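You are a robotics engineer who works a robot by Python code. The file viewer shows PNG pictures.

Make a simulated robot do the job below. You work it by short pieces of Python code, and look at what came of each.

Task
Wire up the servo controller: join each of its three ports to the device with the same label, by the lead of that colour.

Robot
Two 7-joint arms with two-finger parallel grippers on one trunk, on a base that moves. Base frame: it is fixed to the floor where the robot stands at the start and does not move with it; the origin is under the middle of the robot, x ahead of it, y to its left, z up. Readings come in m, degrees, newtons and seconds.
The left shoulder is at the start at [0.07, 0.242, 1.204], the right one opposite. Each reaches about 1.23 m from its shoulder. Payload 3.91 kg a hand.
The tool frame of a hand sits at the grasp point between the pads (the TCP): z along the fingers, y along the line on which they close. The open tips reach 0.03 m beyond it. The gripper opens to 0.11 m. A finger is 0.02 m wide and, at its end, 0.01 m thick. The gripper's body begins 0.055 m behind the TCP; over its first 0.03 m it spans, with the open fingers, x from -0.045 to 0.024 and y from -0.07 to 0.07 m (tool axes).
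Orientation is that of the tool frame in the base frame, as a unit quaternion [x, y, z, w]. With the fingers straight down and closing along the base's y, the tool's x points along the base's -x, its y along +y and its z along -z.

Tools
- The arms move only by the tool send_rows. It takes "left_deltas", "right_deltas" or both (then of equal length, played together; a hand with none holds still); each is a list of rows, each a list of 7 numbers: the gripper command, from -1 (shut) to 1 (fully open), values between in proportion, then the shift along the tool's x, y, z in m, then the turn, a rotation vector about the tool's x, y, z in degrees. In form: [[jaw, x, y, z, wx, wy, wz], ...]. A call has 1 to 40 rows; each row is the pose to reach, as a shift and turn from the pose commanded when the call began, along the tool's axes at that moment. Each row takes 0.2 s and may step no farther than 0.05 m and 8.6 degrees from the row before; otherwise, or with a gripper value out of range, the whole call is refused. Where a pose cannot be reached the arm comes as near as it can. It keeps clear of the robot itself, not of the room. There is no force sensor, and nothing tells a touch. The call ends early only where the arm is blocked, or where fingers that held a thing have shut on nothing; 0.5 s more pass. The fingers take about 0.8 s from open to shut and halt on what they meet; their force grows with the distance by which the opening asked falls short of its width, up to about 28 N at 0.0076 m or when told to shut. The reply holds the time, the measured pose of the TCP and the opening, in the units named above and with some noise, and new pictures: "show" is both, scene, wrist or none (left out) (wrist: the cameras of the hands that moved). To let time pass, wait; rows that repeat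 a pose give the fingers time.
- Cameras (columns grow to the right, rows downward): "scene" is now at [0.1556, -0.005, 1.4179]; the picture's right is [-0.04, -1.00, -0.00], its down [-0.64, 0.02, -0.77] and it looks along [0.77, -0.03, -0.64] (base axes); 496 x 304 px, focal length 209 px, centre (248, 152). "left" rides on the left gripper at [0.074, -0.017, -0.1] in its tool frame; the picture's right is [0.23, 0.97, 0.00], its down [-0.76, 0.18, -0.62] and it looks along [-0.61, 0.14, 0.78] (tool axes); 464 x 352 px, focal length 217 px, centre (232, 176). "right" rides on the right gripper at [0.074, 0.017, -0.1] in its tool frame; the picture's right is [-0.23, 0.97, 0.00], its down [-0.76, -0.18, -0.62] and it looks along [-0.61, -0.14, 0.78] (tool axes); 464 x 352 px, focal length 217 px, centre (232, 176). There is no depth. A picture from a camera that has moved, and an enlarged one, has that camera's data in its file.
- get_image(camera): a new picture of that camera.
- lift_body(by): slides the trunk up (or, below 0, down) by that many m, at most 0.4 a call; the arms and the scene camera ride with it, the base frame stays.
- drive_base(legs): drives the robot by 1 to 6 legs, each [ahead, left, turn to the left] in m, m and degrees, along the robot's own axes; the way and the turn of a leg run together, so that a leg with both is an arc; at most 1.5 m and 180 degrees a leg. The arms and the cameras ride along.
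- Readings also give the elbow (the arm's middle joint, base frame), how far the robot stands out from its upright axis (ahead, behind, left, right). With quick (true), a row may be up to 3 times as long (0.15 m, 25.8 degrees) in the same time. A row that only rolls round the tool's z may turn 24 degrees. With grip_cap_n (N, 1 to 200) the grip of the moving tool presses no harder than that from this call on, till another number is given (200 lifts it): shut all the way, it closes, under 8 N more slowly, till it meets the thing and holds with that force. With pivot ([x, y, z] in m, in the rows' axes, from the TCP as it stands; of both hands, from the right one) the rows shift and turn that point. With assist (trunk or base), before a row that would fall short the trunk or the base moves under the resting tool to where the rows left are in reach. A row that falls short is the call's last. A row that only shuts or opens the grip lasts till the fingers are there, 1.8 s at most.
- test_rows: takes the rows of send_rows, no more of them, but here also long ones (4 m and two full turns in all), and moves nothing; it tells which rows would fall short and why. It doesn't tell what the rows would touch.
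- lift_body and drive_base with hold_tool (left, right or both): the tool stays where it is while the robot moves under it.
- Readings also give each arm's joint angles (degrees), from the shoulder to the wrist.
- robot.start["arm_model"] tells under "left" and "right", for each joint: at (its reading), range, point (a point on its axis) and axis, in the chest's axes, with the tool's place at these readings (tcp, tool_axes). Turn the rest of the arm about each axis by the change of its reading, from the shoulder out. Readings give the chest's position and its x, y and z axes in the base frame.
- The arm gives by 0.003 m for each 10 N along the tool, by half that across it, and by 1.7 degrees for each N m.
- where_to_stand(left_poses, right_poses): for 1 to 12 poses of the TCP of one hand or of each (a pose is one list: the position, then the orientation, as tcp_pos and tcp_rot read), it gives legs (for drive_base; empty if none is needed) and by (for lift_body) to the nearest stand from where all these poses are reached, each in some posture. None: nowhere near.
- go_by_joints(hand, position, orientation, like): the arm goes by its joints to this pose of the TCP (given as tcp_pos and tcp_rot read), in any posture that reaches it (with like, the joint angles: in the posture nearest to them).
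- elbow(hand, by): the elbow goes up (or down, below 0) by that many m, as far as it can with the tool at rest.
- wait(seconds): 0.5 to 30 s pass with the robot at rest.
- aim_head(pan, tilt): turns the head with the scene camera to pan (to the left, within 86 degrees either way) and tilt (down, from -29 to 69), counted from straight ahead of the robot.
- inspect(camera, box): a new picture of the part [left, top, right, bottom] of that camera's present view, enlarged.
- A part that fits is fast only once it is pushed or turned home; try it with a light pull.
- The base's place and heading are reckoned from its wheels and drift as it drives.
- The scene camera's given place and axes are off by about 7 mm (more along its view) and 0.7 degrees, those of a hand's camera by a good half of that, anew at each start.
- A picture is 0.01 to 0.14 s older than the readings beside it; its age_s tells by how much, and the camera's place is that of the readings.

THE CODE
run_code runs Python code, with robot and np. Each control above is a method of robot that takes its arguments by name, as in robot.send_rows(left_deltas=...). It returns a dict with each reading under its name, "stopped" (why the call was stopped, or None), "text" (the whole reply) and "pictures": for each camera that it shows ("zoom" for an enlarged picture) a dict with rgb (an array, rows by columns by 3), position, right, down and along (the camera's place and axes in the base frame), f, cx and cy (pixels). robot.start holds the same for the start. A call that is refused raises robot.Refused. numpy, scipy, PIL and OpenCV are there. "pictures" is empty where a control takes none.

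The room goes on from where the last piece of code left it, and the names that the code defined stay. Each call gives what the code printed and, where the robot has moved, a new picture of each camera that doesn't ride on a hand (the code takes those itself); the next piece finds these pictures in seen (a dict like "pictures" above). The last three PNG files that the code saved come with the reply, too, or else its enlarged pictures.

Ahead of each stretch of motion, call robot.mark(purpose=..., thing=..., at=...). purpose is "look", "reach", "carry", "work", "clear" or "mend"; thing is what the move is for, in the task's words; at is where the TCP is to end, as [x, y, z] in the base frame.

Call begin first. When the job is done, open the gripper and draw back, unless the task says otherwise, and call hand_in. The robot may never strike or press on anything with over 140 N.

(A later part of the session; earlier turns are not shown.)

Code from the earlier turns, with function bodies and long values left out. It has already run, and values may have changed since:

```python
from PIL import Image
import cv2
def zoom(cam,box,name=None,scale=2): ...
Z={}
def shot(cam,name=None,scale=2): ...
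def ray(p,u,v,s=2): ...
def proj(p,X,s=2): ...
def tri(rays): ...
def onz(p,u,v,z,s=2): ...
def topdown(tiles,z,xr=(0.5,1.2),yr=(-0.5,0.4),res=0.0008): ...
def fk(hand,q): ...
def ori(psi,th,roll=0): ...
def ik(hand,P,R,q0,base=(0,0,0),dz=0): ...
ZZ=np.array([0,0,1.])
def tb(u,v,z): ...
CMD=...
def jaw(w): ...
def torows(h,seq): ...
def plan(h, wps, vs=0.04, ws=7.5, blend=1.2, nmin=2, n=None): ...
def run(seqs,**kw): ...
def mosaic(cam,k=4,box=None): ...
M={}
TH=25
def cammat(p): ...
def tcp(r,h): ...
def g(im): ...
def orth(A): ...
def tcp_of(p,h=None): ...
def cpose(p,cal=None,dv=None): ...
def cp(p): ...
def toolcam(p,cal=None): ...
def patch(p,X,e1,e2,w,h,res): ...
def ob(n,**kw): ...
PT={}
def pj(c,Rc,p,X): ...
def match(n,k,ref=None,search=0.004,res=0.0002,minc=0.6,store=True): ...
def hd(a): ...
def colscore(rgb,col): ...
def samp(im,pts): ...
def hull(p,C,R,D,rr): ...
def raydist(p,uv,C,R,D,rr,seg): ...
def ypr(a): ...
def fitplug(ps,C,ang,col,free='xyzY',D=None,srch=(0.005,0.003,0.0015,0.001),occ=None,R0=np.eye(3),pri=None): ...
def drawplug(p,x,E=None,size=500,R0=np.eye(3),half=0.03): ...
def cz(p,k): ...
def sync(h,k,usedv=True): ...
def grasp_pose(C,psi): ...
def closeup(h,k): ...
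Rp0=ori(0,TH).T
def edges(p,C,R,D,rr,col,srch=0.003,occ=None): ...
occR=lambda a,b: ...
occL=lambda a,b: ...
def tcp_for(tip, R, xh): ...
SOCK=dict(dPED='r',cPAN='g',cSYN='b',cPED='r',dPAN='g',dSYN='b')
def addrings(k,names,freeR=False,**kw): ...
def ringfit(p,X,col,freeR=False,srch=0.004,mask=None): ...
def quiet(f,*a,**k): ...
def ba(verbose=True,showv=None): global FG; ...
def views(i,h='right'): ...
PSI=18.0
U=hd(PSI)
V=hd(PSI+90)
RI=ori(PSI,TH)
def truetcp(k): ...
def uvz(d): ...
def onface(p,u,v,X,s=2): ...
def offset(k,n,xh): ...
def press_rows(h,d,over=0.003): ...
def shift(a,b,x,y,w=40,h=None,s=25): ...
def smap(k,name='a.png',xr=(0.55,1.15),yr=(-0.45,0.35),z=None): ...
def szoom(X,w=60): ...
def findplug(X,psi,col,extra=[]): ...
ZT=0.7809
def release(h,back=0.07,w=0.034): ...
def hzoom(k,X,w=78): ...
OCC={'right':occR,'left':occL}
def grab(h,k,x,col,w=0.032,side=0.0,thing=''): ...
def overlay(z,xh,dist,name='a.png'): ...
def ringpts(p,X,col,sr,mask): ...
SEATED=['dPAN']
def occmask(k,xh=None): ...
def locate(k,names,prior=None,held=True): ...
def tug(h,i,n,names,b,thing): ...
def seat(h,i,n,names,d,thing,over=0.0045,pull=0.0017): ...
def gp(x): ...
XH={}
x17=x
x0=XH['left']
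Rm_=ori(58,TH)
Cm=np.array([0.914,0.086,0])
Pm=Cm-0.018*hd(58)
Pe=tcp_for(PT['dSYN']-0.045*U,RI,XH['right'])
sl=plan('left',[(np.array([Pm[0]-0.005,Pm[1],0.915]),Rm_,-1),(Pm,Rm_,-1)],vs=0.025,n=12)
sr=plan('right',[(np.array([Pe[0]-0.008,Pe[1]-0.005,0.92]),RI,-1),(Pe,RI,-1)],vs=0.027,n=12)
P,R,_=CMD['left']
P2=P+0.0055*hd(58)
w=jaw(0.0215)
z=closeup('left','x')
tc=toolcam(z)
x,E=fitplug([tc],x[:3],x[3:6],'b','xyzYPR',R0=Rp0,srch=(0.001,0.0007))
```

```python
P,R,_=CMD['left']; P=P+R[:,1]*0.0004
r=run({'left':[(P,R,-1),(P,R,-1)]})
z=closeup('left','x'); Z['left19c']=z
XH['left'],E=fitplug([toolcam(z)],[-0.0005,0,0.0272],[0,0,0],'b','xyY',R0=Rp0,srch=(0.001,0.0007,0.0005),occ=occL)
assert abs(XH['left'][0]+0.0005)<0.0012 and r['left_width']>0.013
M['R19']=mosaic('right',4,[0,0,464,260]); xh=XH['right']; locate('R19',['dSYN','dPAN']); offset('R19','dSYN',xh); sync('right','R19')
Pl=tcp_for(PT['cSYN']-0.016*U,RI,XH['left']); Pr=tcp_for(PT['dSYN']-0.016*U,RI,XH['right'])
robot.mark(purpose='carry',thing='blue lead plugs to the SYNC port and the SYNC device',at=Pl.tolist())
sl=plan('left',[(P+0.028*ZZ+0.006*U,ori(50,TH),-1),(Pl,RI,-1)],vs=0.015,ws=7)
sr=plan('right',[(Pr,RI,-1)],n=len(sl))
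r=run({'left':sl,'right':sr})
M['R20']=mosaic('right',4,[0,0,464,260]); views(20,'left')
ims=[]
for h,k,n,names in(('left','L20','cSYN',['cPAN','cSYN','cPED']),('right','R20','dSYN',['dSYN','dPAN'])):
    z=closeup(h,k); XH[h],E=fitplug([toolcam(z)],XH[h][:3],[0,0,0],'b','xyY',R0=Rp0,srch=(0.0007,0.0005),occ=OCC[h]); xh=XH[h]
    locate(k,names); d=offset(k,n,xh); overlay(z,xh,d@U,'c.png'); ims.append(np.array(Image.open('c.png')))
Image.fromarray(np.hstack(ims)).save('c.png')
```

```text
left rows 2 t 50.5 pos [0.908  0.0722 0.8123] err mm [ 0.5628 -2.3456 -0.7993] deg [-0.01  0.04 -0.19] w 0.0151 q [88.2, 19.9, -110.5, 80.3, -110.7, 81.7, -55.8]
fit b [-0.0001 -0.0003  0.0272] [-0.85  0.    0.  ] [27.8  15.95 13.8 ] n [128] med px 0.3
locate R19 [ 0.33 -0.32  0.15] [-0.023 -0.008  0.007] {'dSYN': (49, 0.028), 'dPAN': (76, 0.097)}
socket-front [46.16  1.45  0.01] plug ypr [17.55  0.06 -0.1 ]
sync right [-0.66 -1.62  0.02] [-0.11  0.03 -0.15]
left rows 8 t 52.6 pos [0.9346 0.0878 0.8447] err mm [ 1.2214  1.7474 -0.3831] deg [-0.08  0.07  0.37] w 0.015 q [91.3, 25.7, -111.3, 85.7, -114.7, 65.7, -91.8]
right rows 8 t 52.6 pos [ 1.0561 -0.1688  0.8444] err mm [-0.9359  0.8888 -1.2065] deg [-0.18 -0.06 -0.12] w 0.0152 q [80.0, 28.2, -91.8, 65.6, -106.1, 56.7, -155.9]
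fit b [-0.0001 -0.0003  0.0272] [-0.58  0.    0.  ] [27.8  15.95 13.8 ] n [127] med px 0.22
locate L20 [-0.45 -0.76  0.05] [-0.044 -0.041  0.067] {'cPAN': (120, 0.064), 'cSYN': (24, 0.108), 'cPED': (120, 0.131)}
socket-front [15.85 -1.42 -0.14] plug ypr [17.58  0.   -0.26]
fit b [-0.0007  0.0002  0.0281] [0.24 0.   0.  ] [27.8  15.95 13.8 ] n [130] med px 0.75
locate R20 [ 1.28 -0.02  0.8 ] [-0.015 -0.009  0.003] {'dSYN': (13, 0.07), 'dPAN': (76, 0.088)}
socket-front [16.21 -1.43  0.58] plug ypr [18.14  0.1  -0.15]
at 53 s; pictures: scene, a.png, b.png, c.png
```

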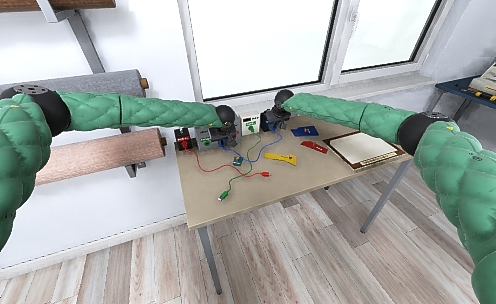

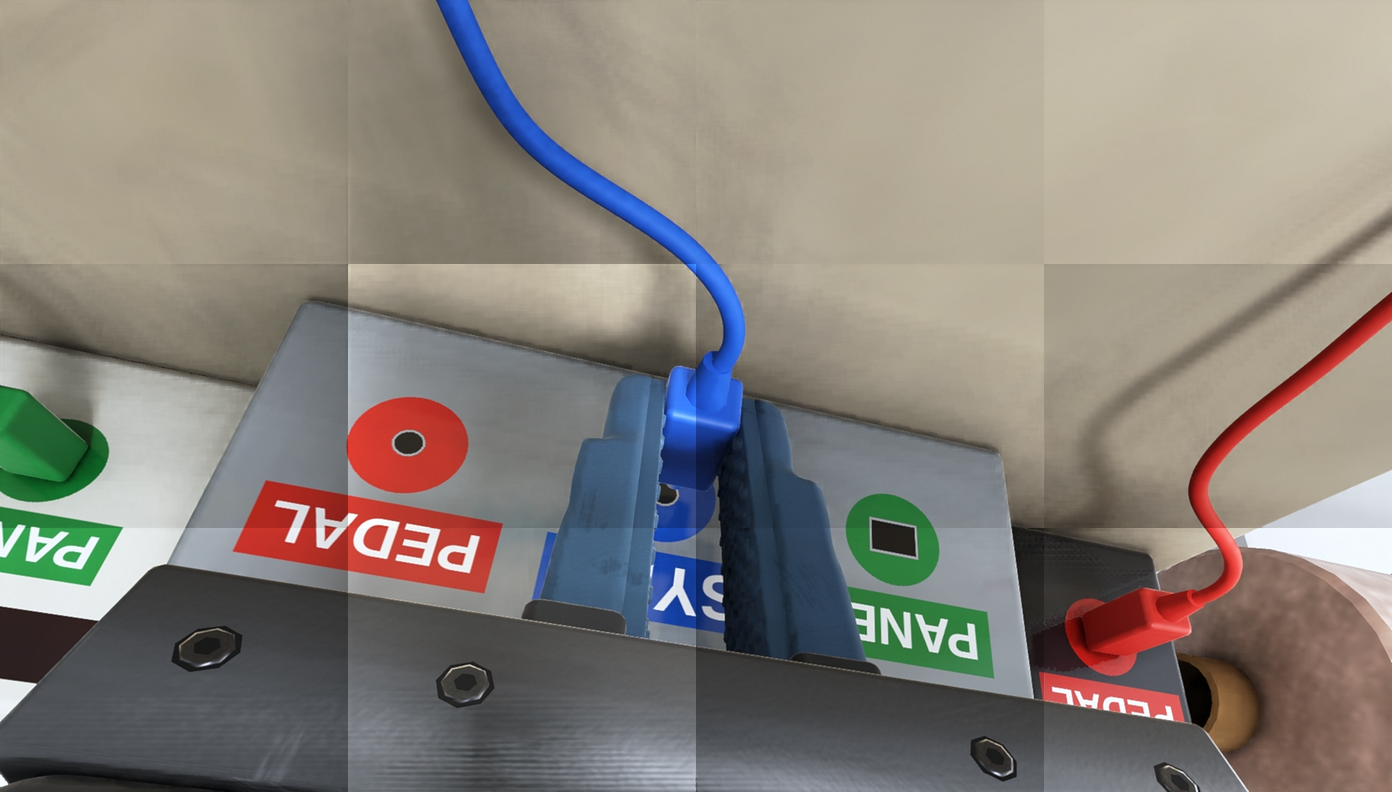

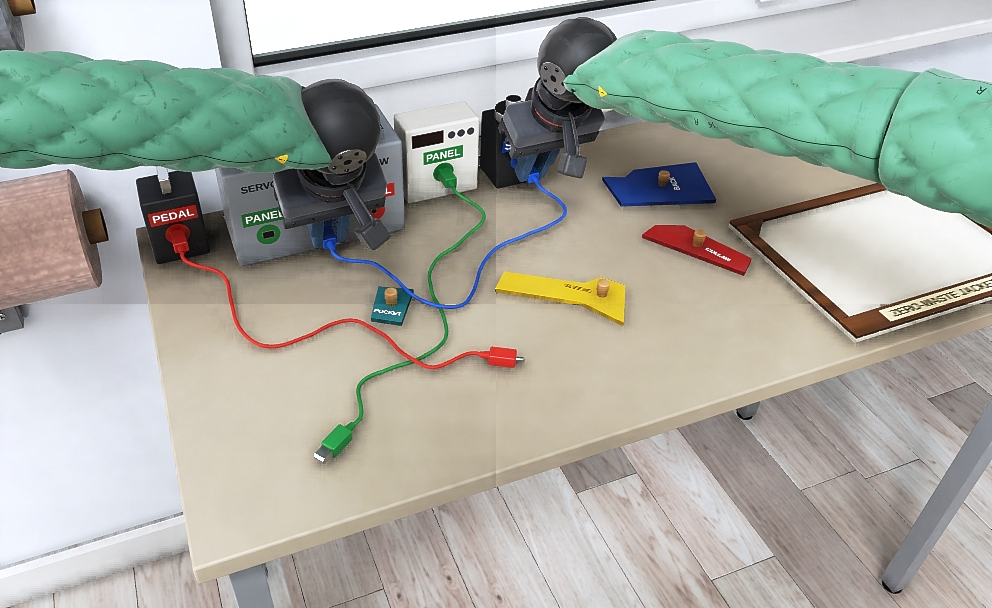

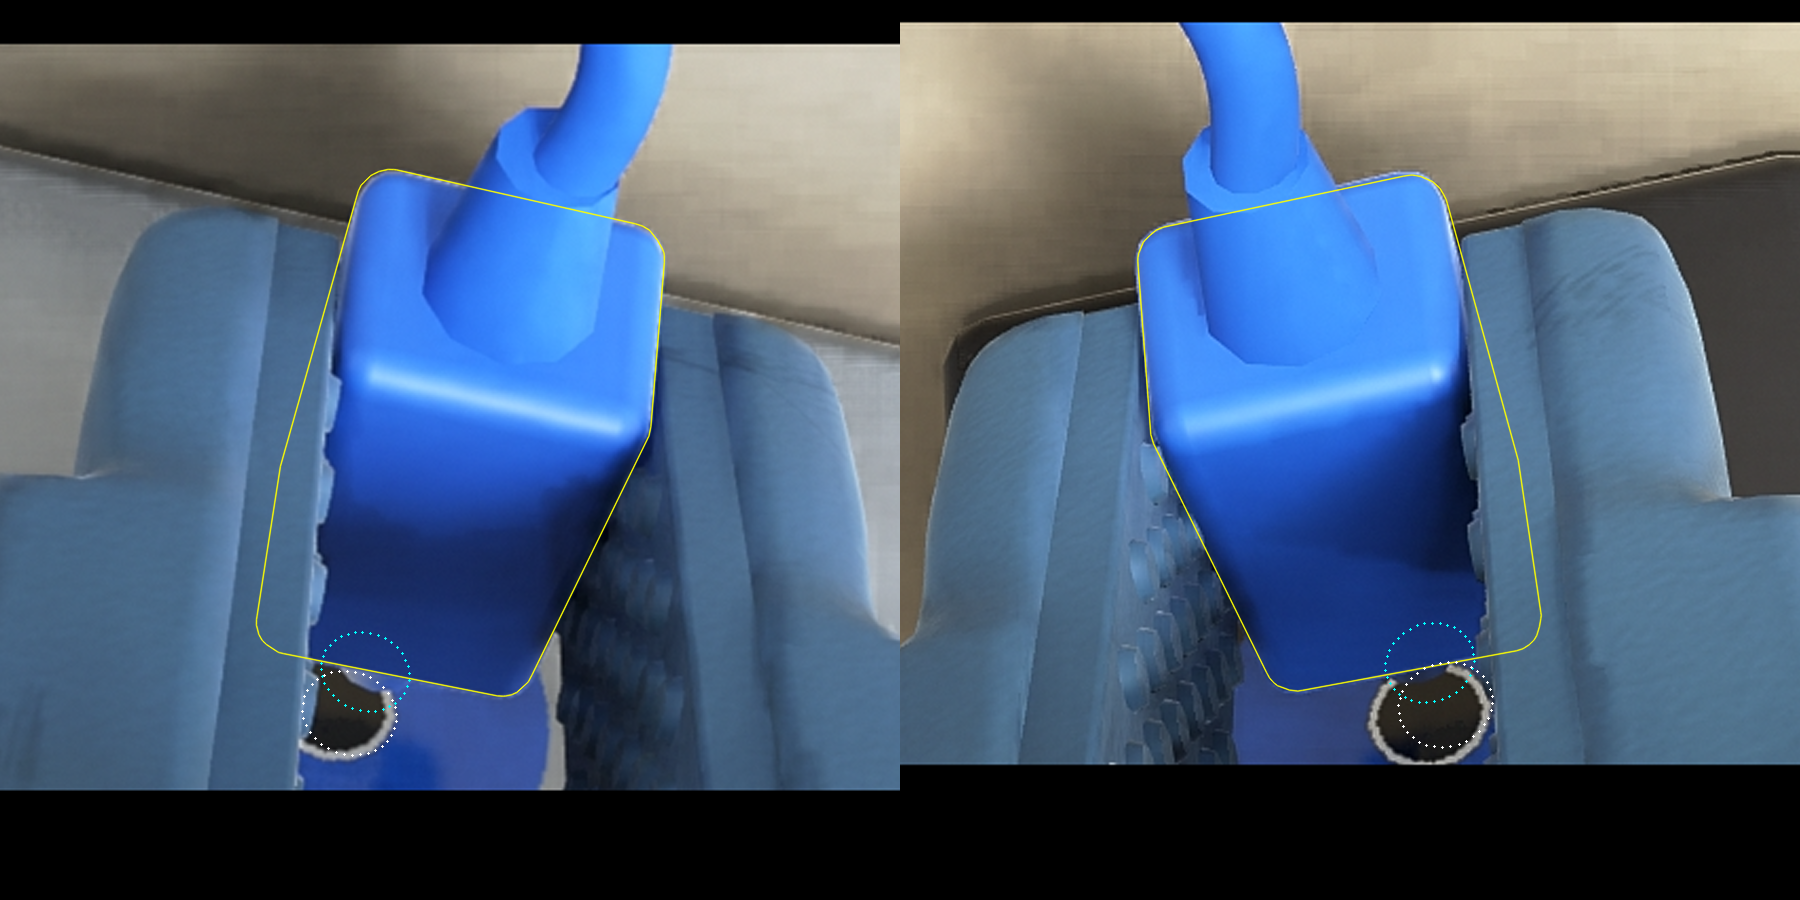

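```python
dl=offset('L20','cSYN',XH['left'])+0.0003*V; dr=offset('R20','dSYN',XH['right'])+0.0002*V
sl=press_rows('left',dl,0.005); sr=press_rows('right',dr,0.005)
robot.mark(purpose='work',thing='press both blue plugs into the SYNC sockets',at=sl[-1][0].tolist())
r=run({'left':sl,'right':sr})
JOB=(('left','L','cSYN',['cPAN','cSYN','cPED']),('right','R','dSYN',['dSYN','dPAN'])); D1={}; ims=[]
for h,H,n,names in JOB:
    k=H+'20p'; M[k]=mosaic(h,4,[0,0,464,260]); xh=XH[h]; locate(k,names,H+'20'); D1[h]=offset(k,n,xh)
    z=closeup(h,k); x,E=fitplug([toolcam(z)],xh[:3],[0,0,0],'b','xyY',R0=Rp0,srch=(0.0007,0.0005),occ=OCC[h])
    ims.append(M[k]['rgb'][400:900,650:1200])
Image.fromarray(np.hstack(ims)).resize((1540,700),Image.LANCZOS).save('a.png')
```

```text
socket-front [15.85 -1.42 -0.14] plug ypr [17.58  0.   -0.26]
socket-front [16.21 -1.43  0.58] plug ypr [18.14  0.1  -0.15]
left rows 6 t 54.1 pos [0.9487 0.0895 0.8462] err mm [-4.856  -1.9268  1.252 ] deg [-0.28  0.63  0.35] w 0.015 q [90.8, 24.8, -110.8, 82.3, -112.9, 65.3, -94.7]
right rows 6 t 54.1 pos [ 1.0723 -0.164   0.8453] err mm [-5.2848  0.3002 -0.8825] deg [-0.34  0.76 -0.02] w 0.0152 q [79.9, 25.6, -91.3, 60.5, -104.0, 57.4, -159.5]
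locate L20p [-0.4   0.29  0.36] [-0.022 -0.034  0.054] {'cPAN': (120, 0.057), 'cSYN': (8, 0.105), 'cPED': (120, 0.117)}
socket-front [ 1.2   0.31 -0.67] plug ypr [17.7   0.59  0.05]
fit b [-0.0003 -0.0003  0.0272] [-0.63  0.    0.  ] [27.8  15.95 13.8 ] n [126] med px 0.28
locate R20p [0.88 0.78 0.08] [ 0.002 -0.003  0.001] {'dPAN': (75, 0.037)}
socket-front [-1.04 -1.45  0.22] plug ypr [18.37  0.87 -0.16]
fit b [-0.0007  0.0002  0.0281] [0.26 0.   0.  ] [27.8  15.95 13.8 ] n [126] med px 0.74
at 54 s; pictures: scene, a.png
```

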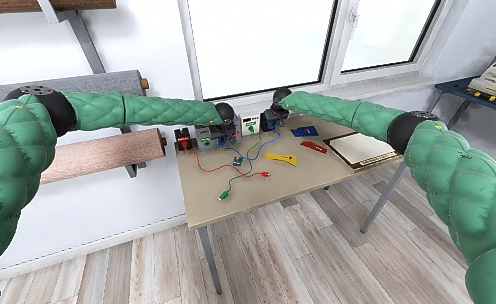

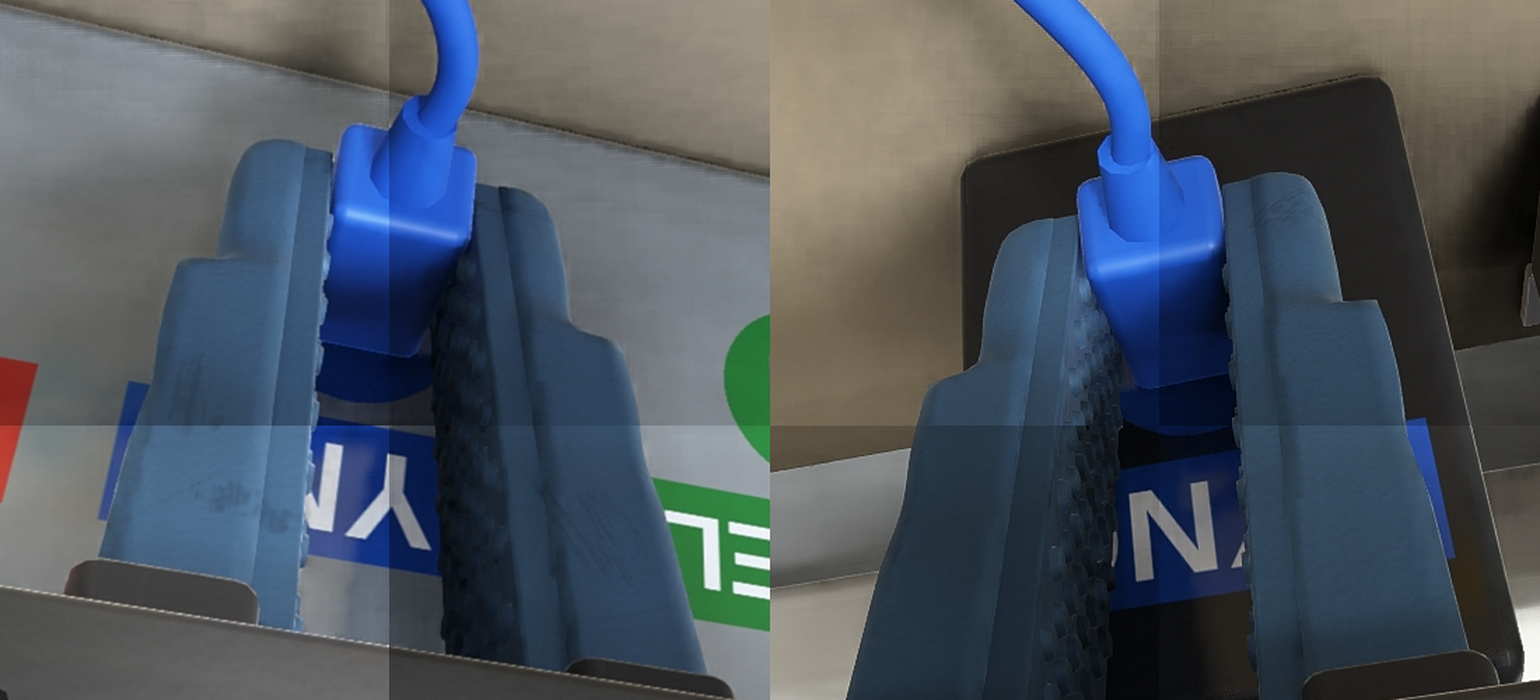

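```python
S_={}
for h,b in(('left',0.0075),('right',0.0065)):
    P,R,j=CMD[h]; S_[h]=[(P-0.65*b*U,R,j),(P-b*U,R,j)]
robot.mark(purpose='work',thing='light pull on both blue plugs',at=S_['left'][-1][0].tolist())
r=run(S_); ims=[]
for h,H,n,names in JOB:
    k=H+'20q'; M[k]=mosaic(h,4,[0,0,464,260]); xh=XH[h]; locate(k,names,H+'20p'); offset(k,n,xh)
    print('label shift px',shift(M[H+'20p'],M[k],915 if h=='left' else 945,770,35,30,15))
    ims.append(M[k]['rgb'][400:900,650:1200])
Image.fromarray(np.hstack(ims)).save('a.png')
def gap(k,n,z=None):
    p=cp(z if z is not None else hzoom(k,PT[n]-0.01*U))
    x,E=fitplug([p],PT[n]-0.014*U,[PSI,0,0],SOCK[n],'xyzYP',srch=(0.0012,0.001,0.0007),pri=dict(x=0.001,y=0.001,z=0.001))
    return p,x,drawplug(p,x,None,700,half=0.035)
p1,x1_,i1=gap('L20q','dPED'); p2,x2_,i2=gap('R20q','dPAN')
Image.fromarray(np.hstack([p1['rgb'],p2['rgb']])).resize((1856,704),Image.LANCZOS).save('b.png')
Image.fromarray(np.hstack([i1,i2])).save('c.png')
for x,n in((x1_,'dPED'),(x2_,'dPAN')): print(n,uvz(PT[n]-x[:3]-ypr(x[3:6])@[0.014,0,0]))
```

```text
left rows 2 t 54.7 pos [0.9484 0.0895 0.8458] err mm [1.9769 0.3908 0.852 ] deg [-0.17 -0.06  0.34] w 0.015 q [91.4, 24.9, -111.7, 83.1, -113.5, 64.8, -93.4]
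right rows 2 t 54.7 pos [ 1.0719 -0.164   0.8449] err mm [ 0.4971  2.3088 -1.2825] deg [-0.16  0.19  0.11] w 0.0151 q [79.9, 26.3, -91.4, 61.8, -104.8, 56.7, -158.4]
locate L20q [-1.37  0.7  -0.86] [ 0.016 -0.012  0.027] {'cPAN': (120, 0.046), 'cSYN': (9, 0.101), 'cPED': (120, 0.109)}
socket-front [ 1.23  0.31 -0.64] plug ypr [17.67  0.14 -0.13]
label shift px (-0.8, 0.61, 0.99)
locate R20q [ 0.89  0.07 -0.77] [-0.023 -0.005  0.008] {'dSYN': (6, 0.24), 'dPAN': (75, 0.081)}
socket-front [ 0.08 -0.91 -0.05] plug ypr [18.3   0.17 -0.1 ]
label shift px (-0.03, 0.31, 0.99)
fit r [0.9465 0.2632 0.8203] [19.14 -0.76  0.  ] [27.8  15.95 13.8 ] n [181] med px 0.18
fit g [ 1.062  -0.0571  0.8202] [17.68 -0.69  0.  ] [27.8  15.95 13.8 ] n [208] med px 0.37
dPED [ 0.17 -0.27 -0.01]
dPAN [-0.6  -0.24  0.2 ]
at 55 s; pictures: scene, a.png, b.png, c.png
```

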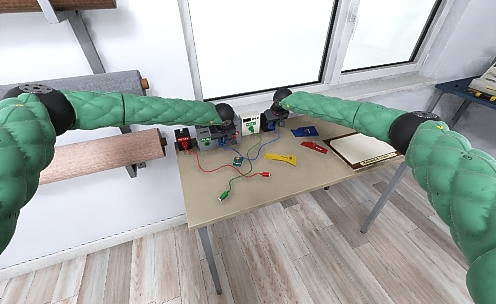

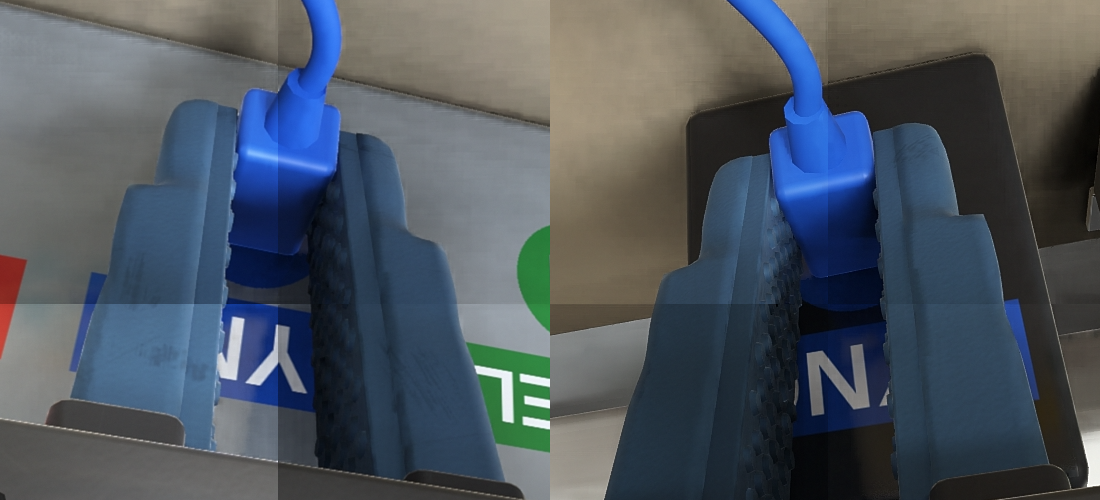

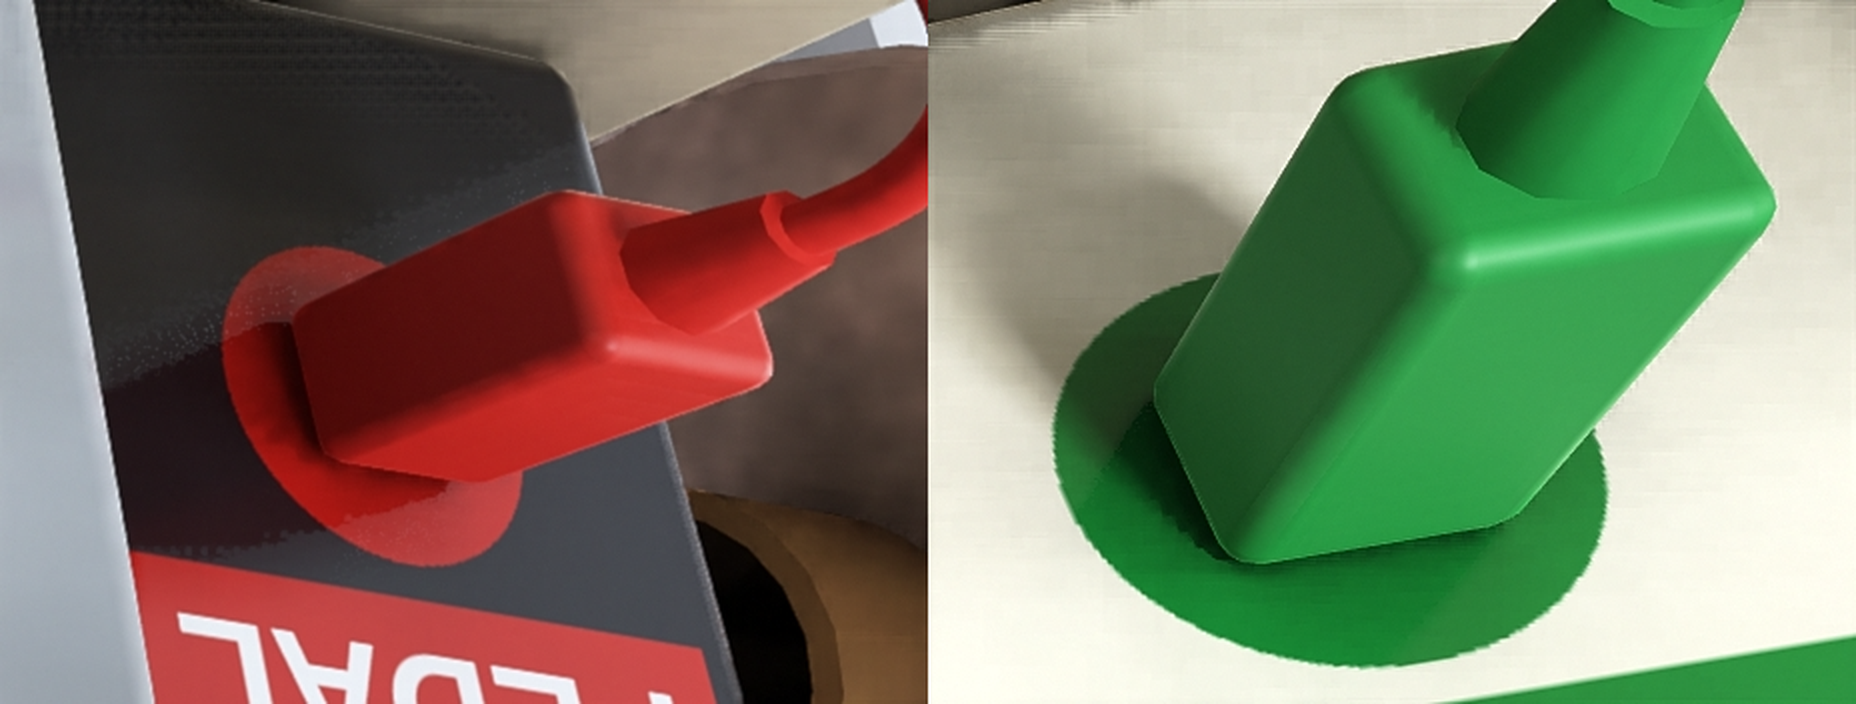

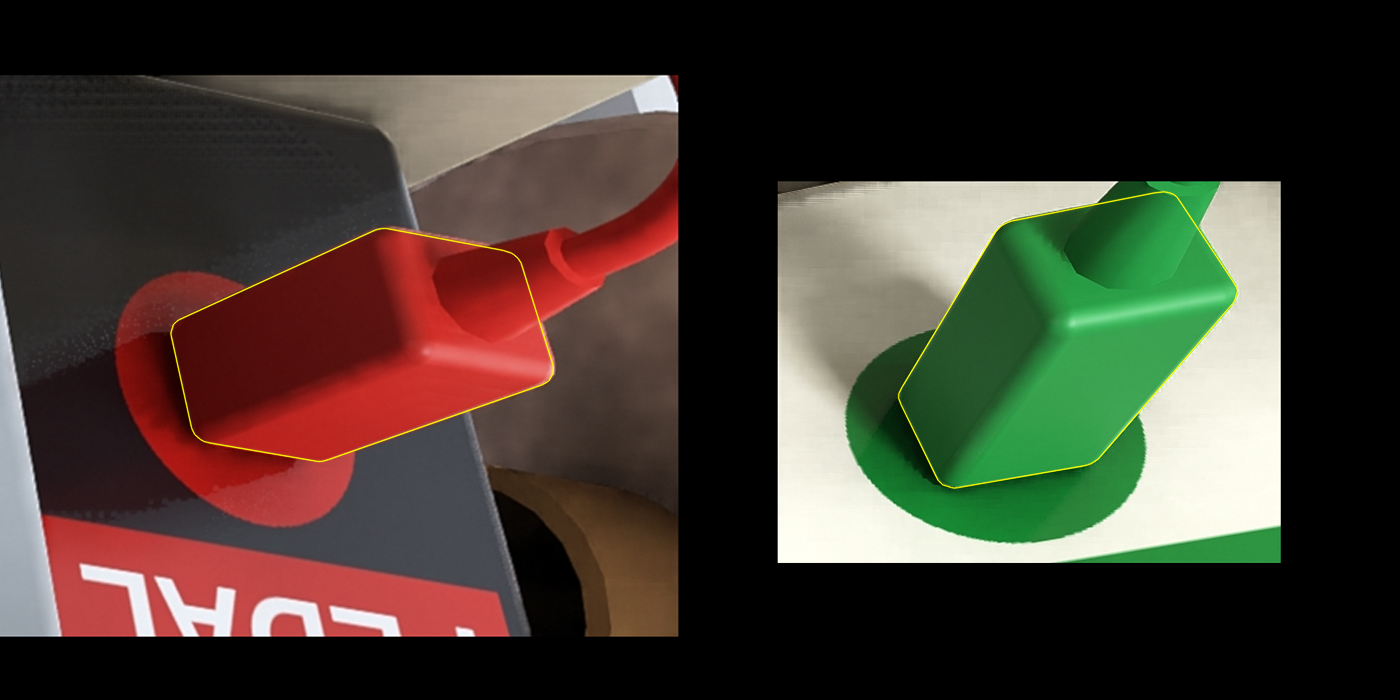

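```python
SEATED+=['cSYN','dSYN']
M['S20q']=mosaic('scene',4,[140,85,380,235]); p=cp('S20q')
def blob(p,col,near,rad=60):
    m=(colscore(p['rgb'],col)>0.15).astype(np.uint8); dt=cv2.distanceTransform(m,cv2.DIST_L2,5)
    yy,xx=np.indices(dt.shape); dt[np.hypot(xx-near[0],yy-near[1])>rad]=0
    w=dt>0.8*dt.max(); return xx[w].mean()+.5,yy[w].mean()+.5
c=blob(p,'r',(503,357)); print(c)
xrR,i1=findplug(onz(p,*c,0.788,1),-93,'r'); Image.fromarray(i1).save('c.png')
assert abs(xrR[3]+93)<20
S_={}
for h in('left','right'):
    P,R,_=CMD[h]; Pe=P-0.07*R[:,2]-0.01*U; w=jaw(0.034)
    CMD[h][2]=w; S_[h]=[(P,R,w)]+plan(h,[(Pe,R,w)],vs=0.035)
robot.mark(purpose='clear',thing='seated blue plugs',at=Pe.tolist())
r=run(S_)
PR,RRt=grasp_pose(xrR[:3],xrR[3])
robot.mark(purpose='reach',thing='free plug of the red PEDAL lead',at=PR.tolist())
sr=plan('right',[(PR-0.06*RRt[:,2],RRt,jaw(0.034))]); sl=plan('left',[(np.array([0.68,0.27,0.92]),ori(80,TH),jaw(0.034))],n=len(sr)-4)
print(robot.test_rows(right_deltas=torows('right',sr),left_deltas=torows('left',sl+[sl[-1]]*4))['text'])
r=run({'left':sl,'right':sr})
views(21,'right')
```

```text
(np.float64(501.8414634146341), np.float64(357.9878048780488))
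fit r [ 0.7689 -0.0978  0.7879] [-102.66    0.      0.  ] [27.8  15.95 13.8 ] n [67] med px 0.22
left rows 5 t 56.8 pos [0.909  0.0782 0.9095] err mm [0.2229 1.3227 1.1104] deg [-0.15 -0.06  0.23] w 0.0338 q [95.6, 27.3, -110.2, 91.3, -112.1, 69.7, -90.3]
right rows 5 t 56.8 pos [ 1.0322 -0.1791  0.9105] err mm [-1.557  -0.5593  0.8759] deg [-0.18 -0.06 -0.12] w 0.0339 q [83.4, 32.3, -91.0, 73.0, -105.5, 60.7, -153.5]
every row is in reach
left rows 18 t 61.5 pos [0.6798 0.2698 0.9192] err mm [-0.2 -0.2 -0.8] deg [-0.35 -0.14 -0.09] w 0.0338 q [98.3, 48.5, -112.3, 118.7, -105.8, 94.5, -28.9]
right rows 18 t 61.5 pos [ 0.7763 -0.0596  0.8655] err mm [-1.0128  0.801  -2.4785] deg [-0.25 -0.05 -0.05] w 0.0339 q [86.4, 23.5, -101.8, 92.2, -97.8, 101.6, -7.5]
at 62 s; pictures: scene, c.png, a.png, b.png
```

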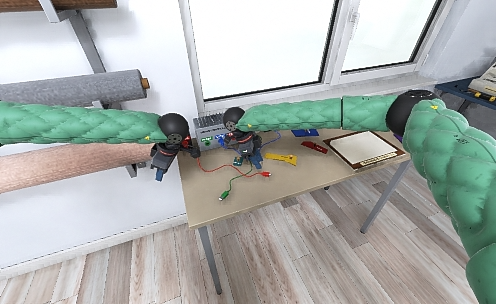

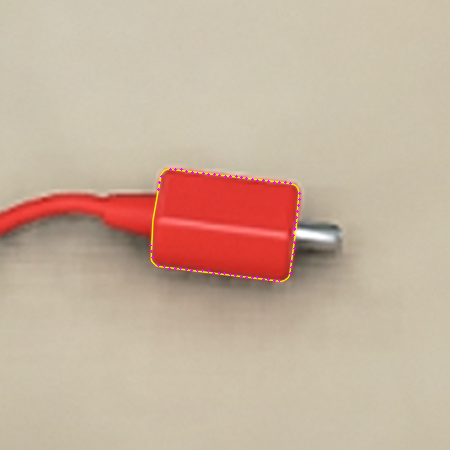

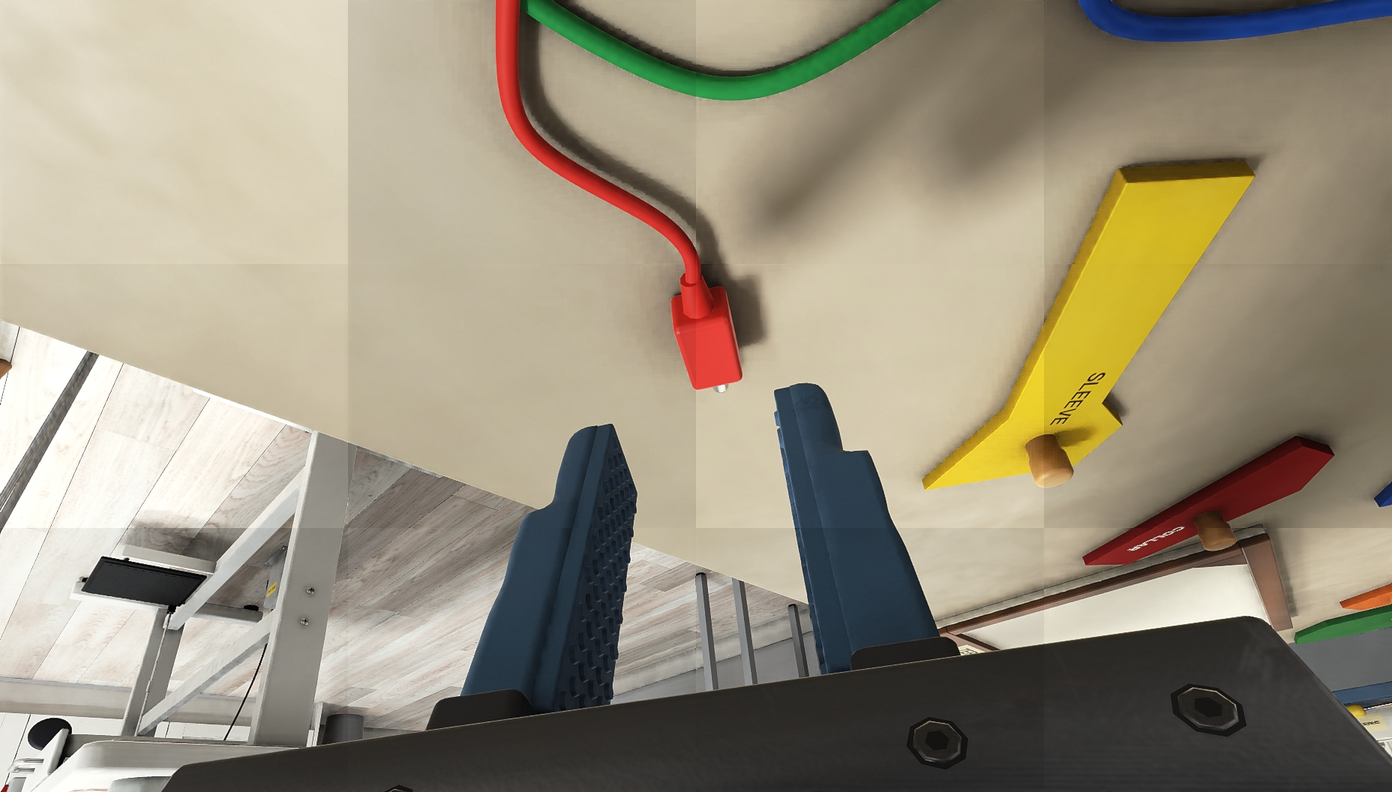

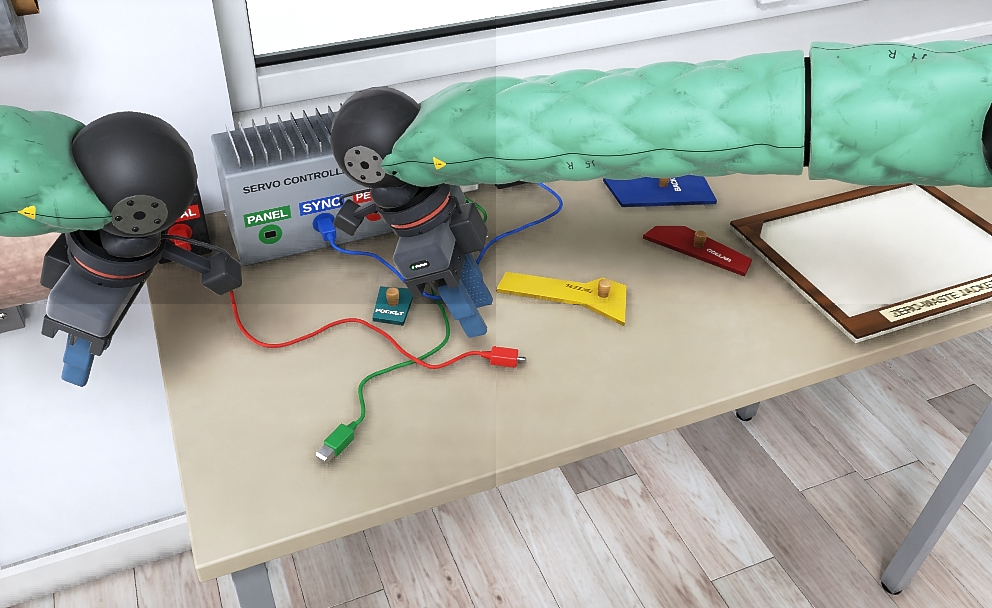

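```python
p=cp(hzoom('R21',xrR[:3]))
x1,E=fitplug([p],xrR[:3],xrR[3:6],'r','xyzY',srch=(0.004,0.002,0.001,0.0007))
x2,_=fitplug([p],x1[:3],x1[3:6],'r','xyzYPR',srch=(0.001,0.0007))
assert abs(x1[2]-0.7878)<0.002 and np.all(abs(x2[4:6])<3)
x1[2]-=0.0006
xo,xh=grab('right','R21',x1,'r',0.03,0.0,'free plug of the red PEDAL lead')
print(Rp0.T@xo[:3])
```

```text
fit r [ 0.7701 -0.0983  0.787 ] [-103.33    0.      0.  ] [27.8  15.95 13.8 ] n [182] med px 0.26
fit r [ 0.77   -0.0986  0.7867] [-103.25   -0.51    0.05] [27.8  15.95 13.8 ] n [182] med px 0.23
sync right [-0.82 -0.07 -1.04] [-0.18 -0.08 -0.11]
right rows 5 t 62.9 pos [ 0.773  -0.0846  0.8119] err mm [-0.0567  1.0783 -0.1629] deg [0.11 0.14 0.15] w 0.0312 q [83.3, 25.1, -103.6, 91.8, -100.7, 98.3, -8.0]
fit r [-0.0013 -0.0001  0.0283] [0.34 0.   0.  ] [27.8  15.95 13.8 ] n [209] med px 0.16
right rows 2 t 63.6 pos [ 0.7729 -0.0849  0.8115] err mm [-0.0457  0.752  -0.5629] deg [0.11 0.14 0.15] w 0.0149 q [83.3, 25.1, -103.6, 91.7, -100.8, 98.3, -8.0]
fit r [-0.0013  0.0001  0.027 ] [-0.5  0.   0. ] [27.8  15.95 13.8 ] n [129] med px 0.4
[ 0.0131 -0.0001 -0.0252]
at 64 s; pictures: scene, a.png
```

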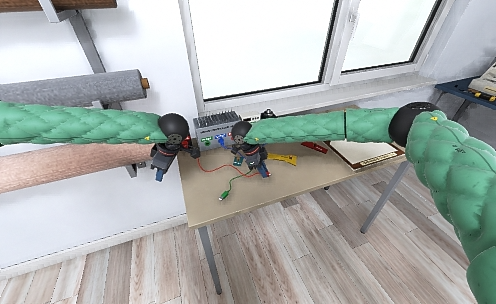

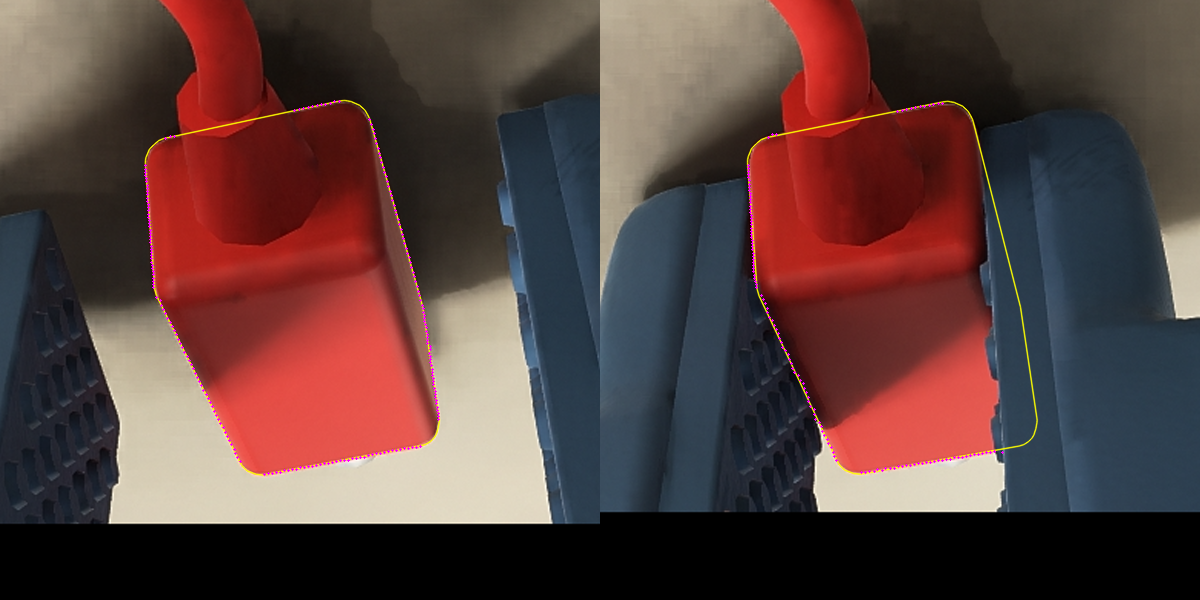

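```python
xh[:6]=[-0.0015,0,0.0276,0,0,0]
P,R,_=CMD['right']
Pe=tcp_for(PT['cPED']-0.018*U,RI,xh)
robot.mark(purpose='carry',thing='red lead plug to the PEDAL port of the controller',at=tcp_for(PT['cPED'],RI,xh).tolist())
s=plan('right',[(np.array([0.785,-0.07,0.90]),ori(-75,TH),-1),(np.array([0.87,-0.025,0.95]),ori(-25,TH),-1),(Pe-0.01*U+0.075*ZZ,ori(10,TH),-1),(Pe,RI,-1)],vs=0.028,ws=7.5)
r=run({'right':s})
views(22,'right')
z=closeup('right','R22'); xh,E=fitplug([toolcam(z)],xh[:3],[0,0,0],'r','xyY',R0=Rp0,srch=(0.0007,0.0005),occ=occR)
locate('R22',['cPAN','cSYN','cPED','dPAN']); d=offset('R22','cPED',xh); overlay(zoom('right',[197,122,275,181])|{'cam':'right'},xh,d@U,'c.png')
```

```text
right rows 20 t 68.0 pos [0.9501 0.0232 0.8445] err mm [-0.2703  0.6401 -0.382 ] deg [ 0.01 -0.03  0.04] w 0.0149 q [87.2, 20.4, -105.4, 79.7, -110.2, 55.6, -129.4]
fit r [-0.0016 -0.0001  0.0276] [-0.76  0.    0.  ] [27.8  15.95 13.8 ] n [125] med px 0.37
locate R22 [-1.16  0.55  0.5 ] [ 0.023 -0.009 -0.07 ] {'cPAN': (120, 0.06), 'cSYN': (77, 0.081), 'cPED': (23, 0.036), 'dPAN': (79, 0.119)}
socket-front [18.66 -0.54 -0.54] plug ypr [17.17  0.08 -0.06]
at 68 s; pictures: scene, a.png, b.png, c.png
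```

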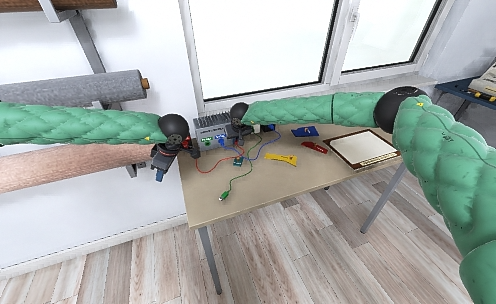

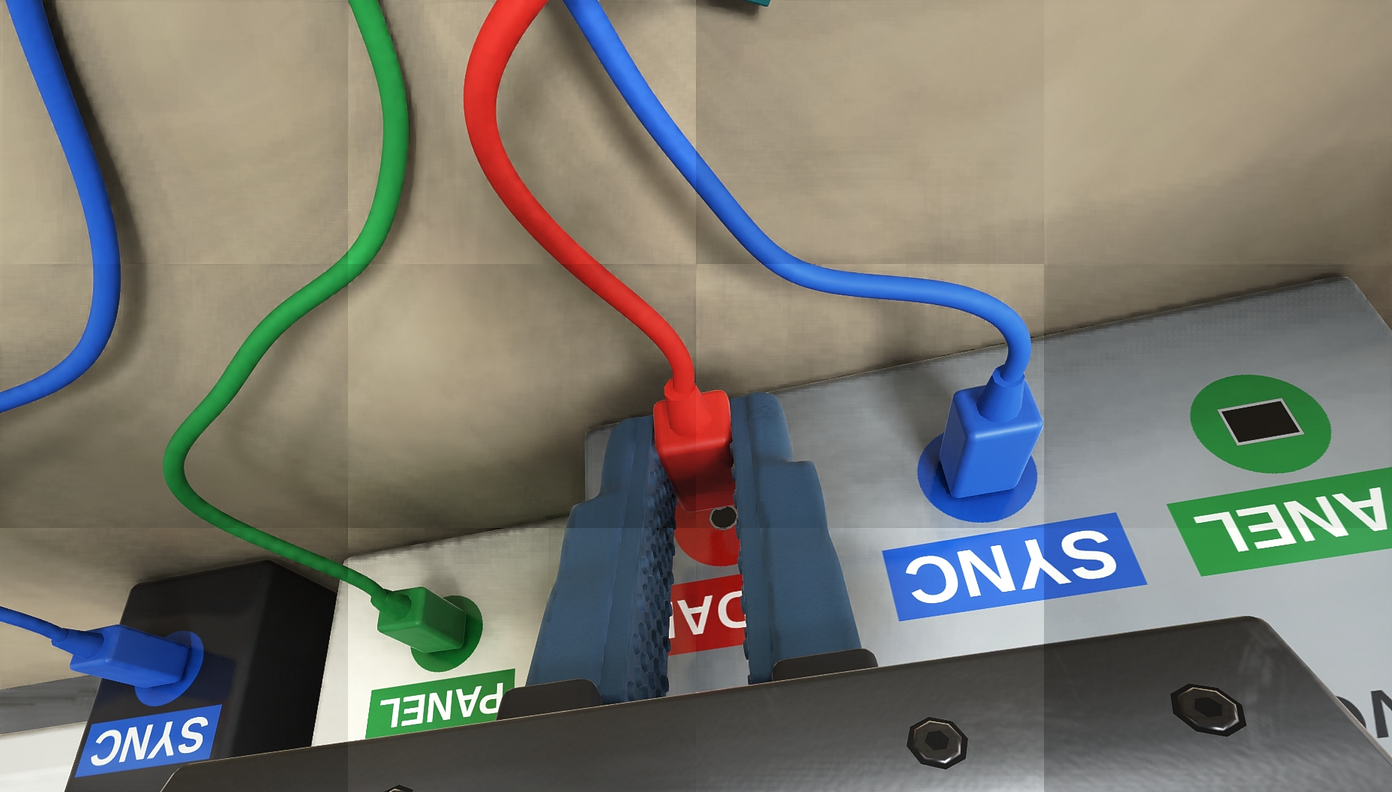

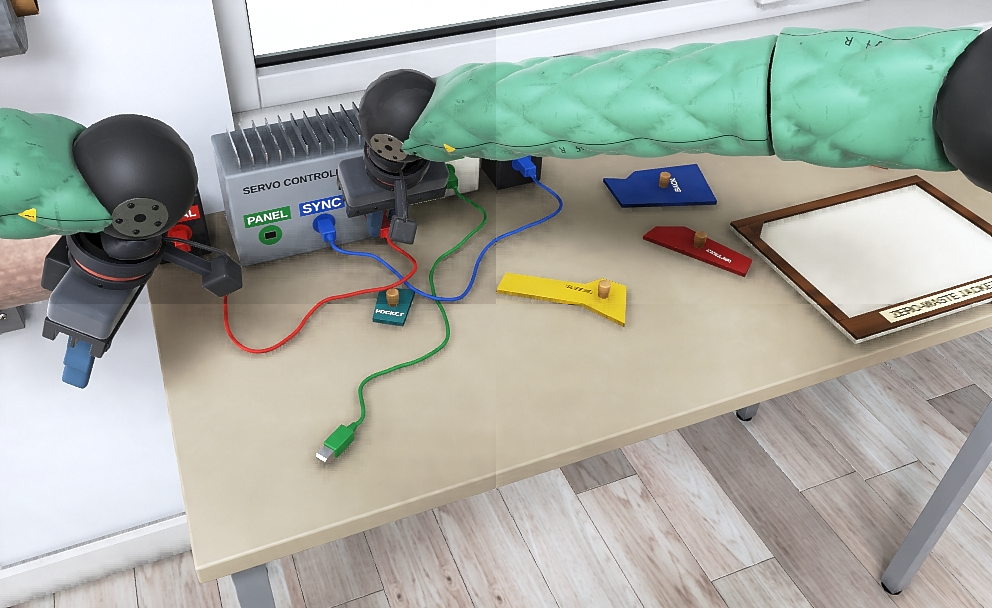

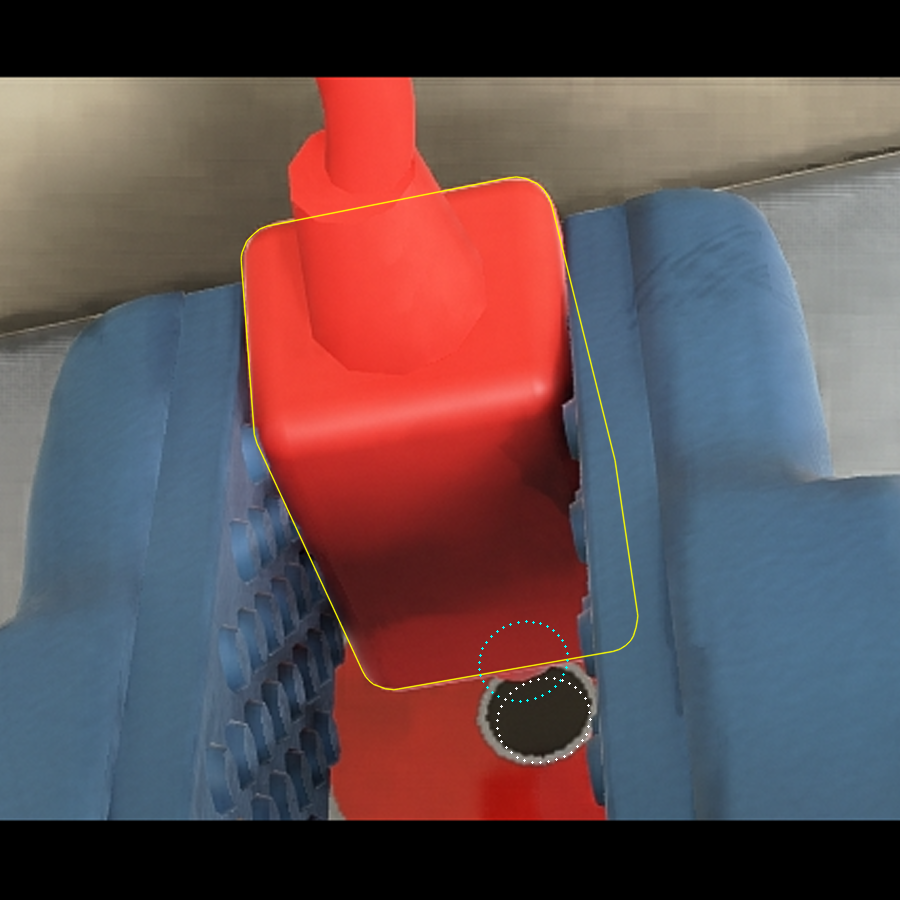

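```python
seat('right',22,'cPED',['cPAN','cSYN','cPED','dPAN'],d,'red plug in the PEDAL port',over=0.0045,pull=0.002)
ims=[]
for n in('cSYN','dSYN'):
    p1,x,i1=gap('R22q',n) if n=='cSYN' else gap('R22',n,'R22'); ims.append(i1); print(n,uvz(PT[n]-x[:3]-ypr(x[3:6])@[0.014,0,0]))
Image.fromarray(np.hstack(ims)).save('c.png')
```

```text
right rows 6 t 69.5 pos [0.9668 0.0289 0.8446] err mm [-5.7617 -0.3024  0.2623] deg [-0.43  0.63 -0.05] w 0.0148 q [86.7, 18.5, -104.8, 75.4, -108.0, 55.8, -132.5]
locate R22p [ 0.03  0.72 -1.03] [-0.037 -0.041 -0.009] {'cPAN': (99, 0.079), 'cSYN': (77, 0.085), 'cPED': (11, 0.012), 'dPAN': (79, 0.094)}
socket-front [ 0.33  0.07 -0.03] plug ypr [17.08  0.76 -0.18]
fit r [-0.0018  0.      0.0276] [0.56 0.   0.  ] [27.8  15.95 13.8 ] n [124] med px 0.47
right rows 2 t 70.2 pos [0.9665 0.0288 0.8441] err mm [ 0.4315  1.7073 -0.2377] deg [-0.14 -0.17 -0.24] w 0.0148 q [86.8, 19.0, -104.9, 76.5, -109.2, 55.4, -131.3]
locate R22q [ 0.1  -0.29 -0.89] [ 0.023  0.002 -0.054] {'cPAN': (99, 0.053), 'cSYN': (77, 0.082), 'cPED': (10, 0.048), 'dPAN': (79, 0.133)}
socket-front [0.32 0.12 0.05] plug ypr [16.98 -0.04 -0.14]
label shift px (0.24, 0.93, 0.98)
fit b [0.9601 0.0946 0.8199] [17.55 -1.79  0.  ] [27.8  15.95 13.8 ] n [215] med px 0.25
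cSYN [-0.46 -0.22  0.1 ]
fit b [ 1.0818 -0.1594  0.8211] [16.62 -0.65  0.  ] [27.8  15.95 13.8 ] n [145] med px 0.28
dSYN [ 1.9  -1.89 -0.8 ]
at 70 s; pictures: scene, a.png, b.png, c.png
```

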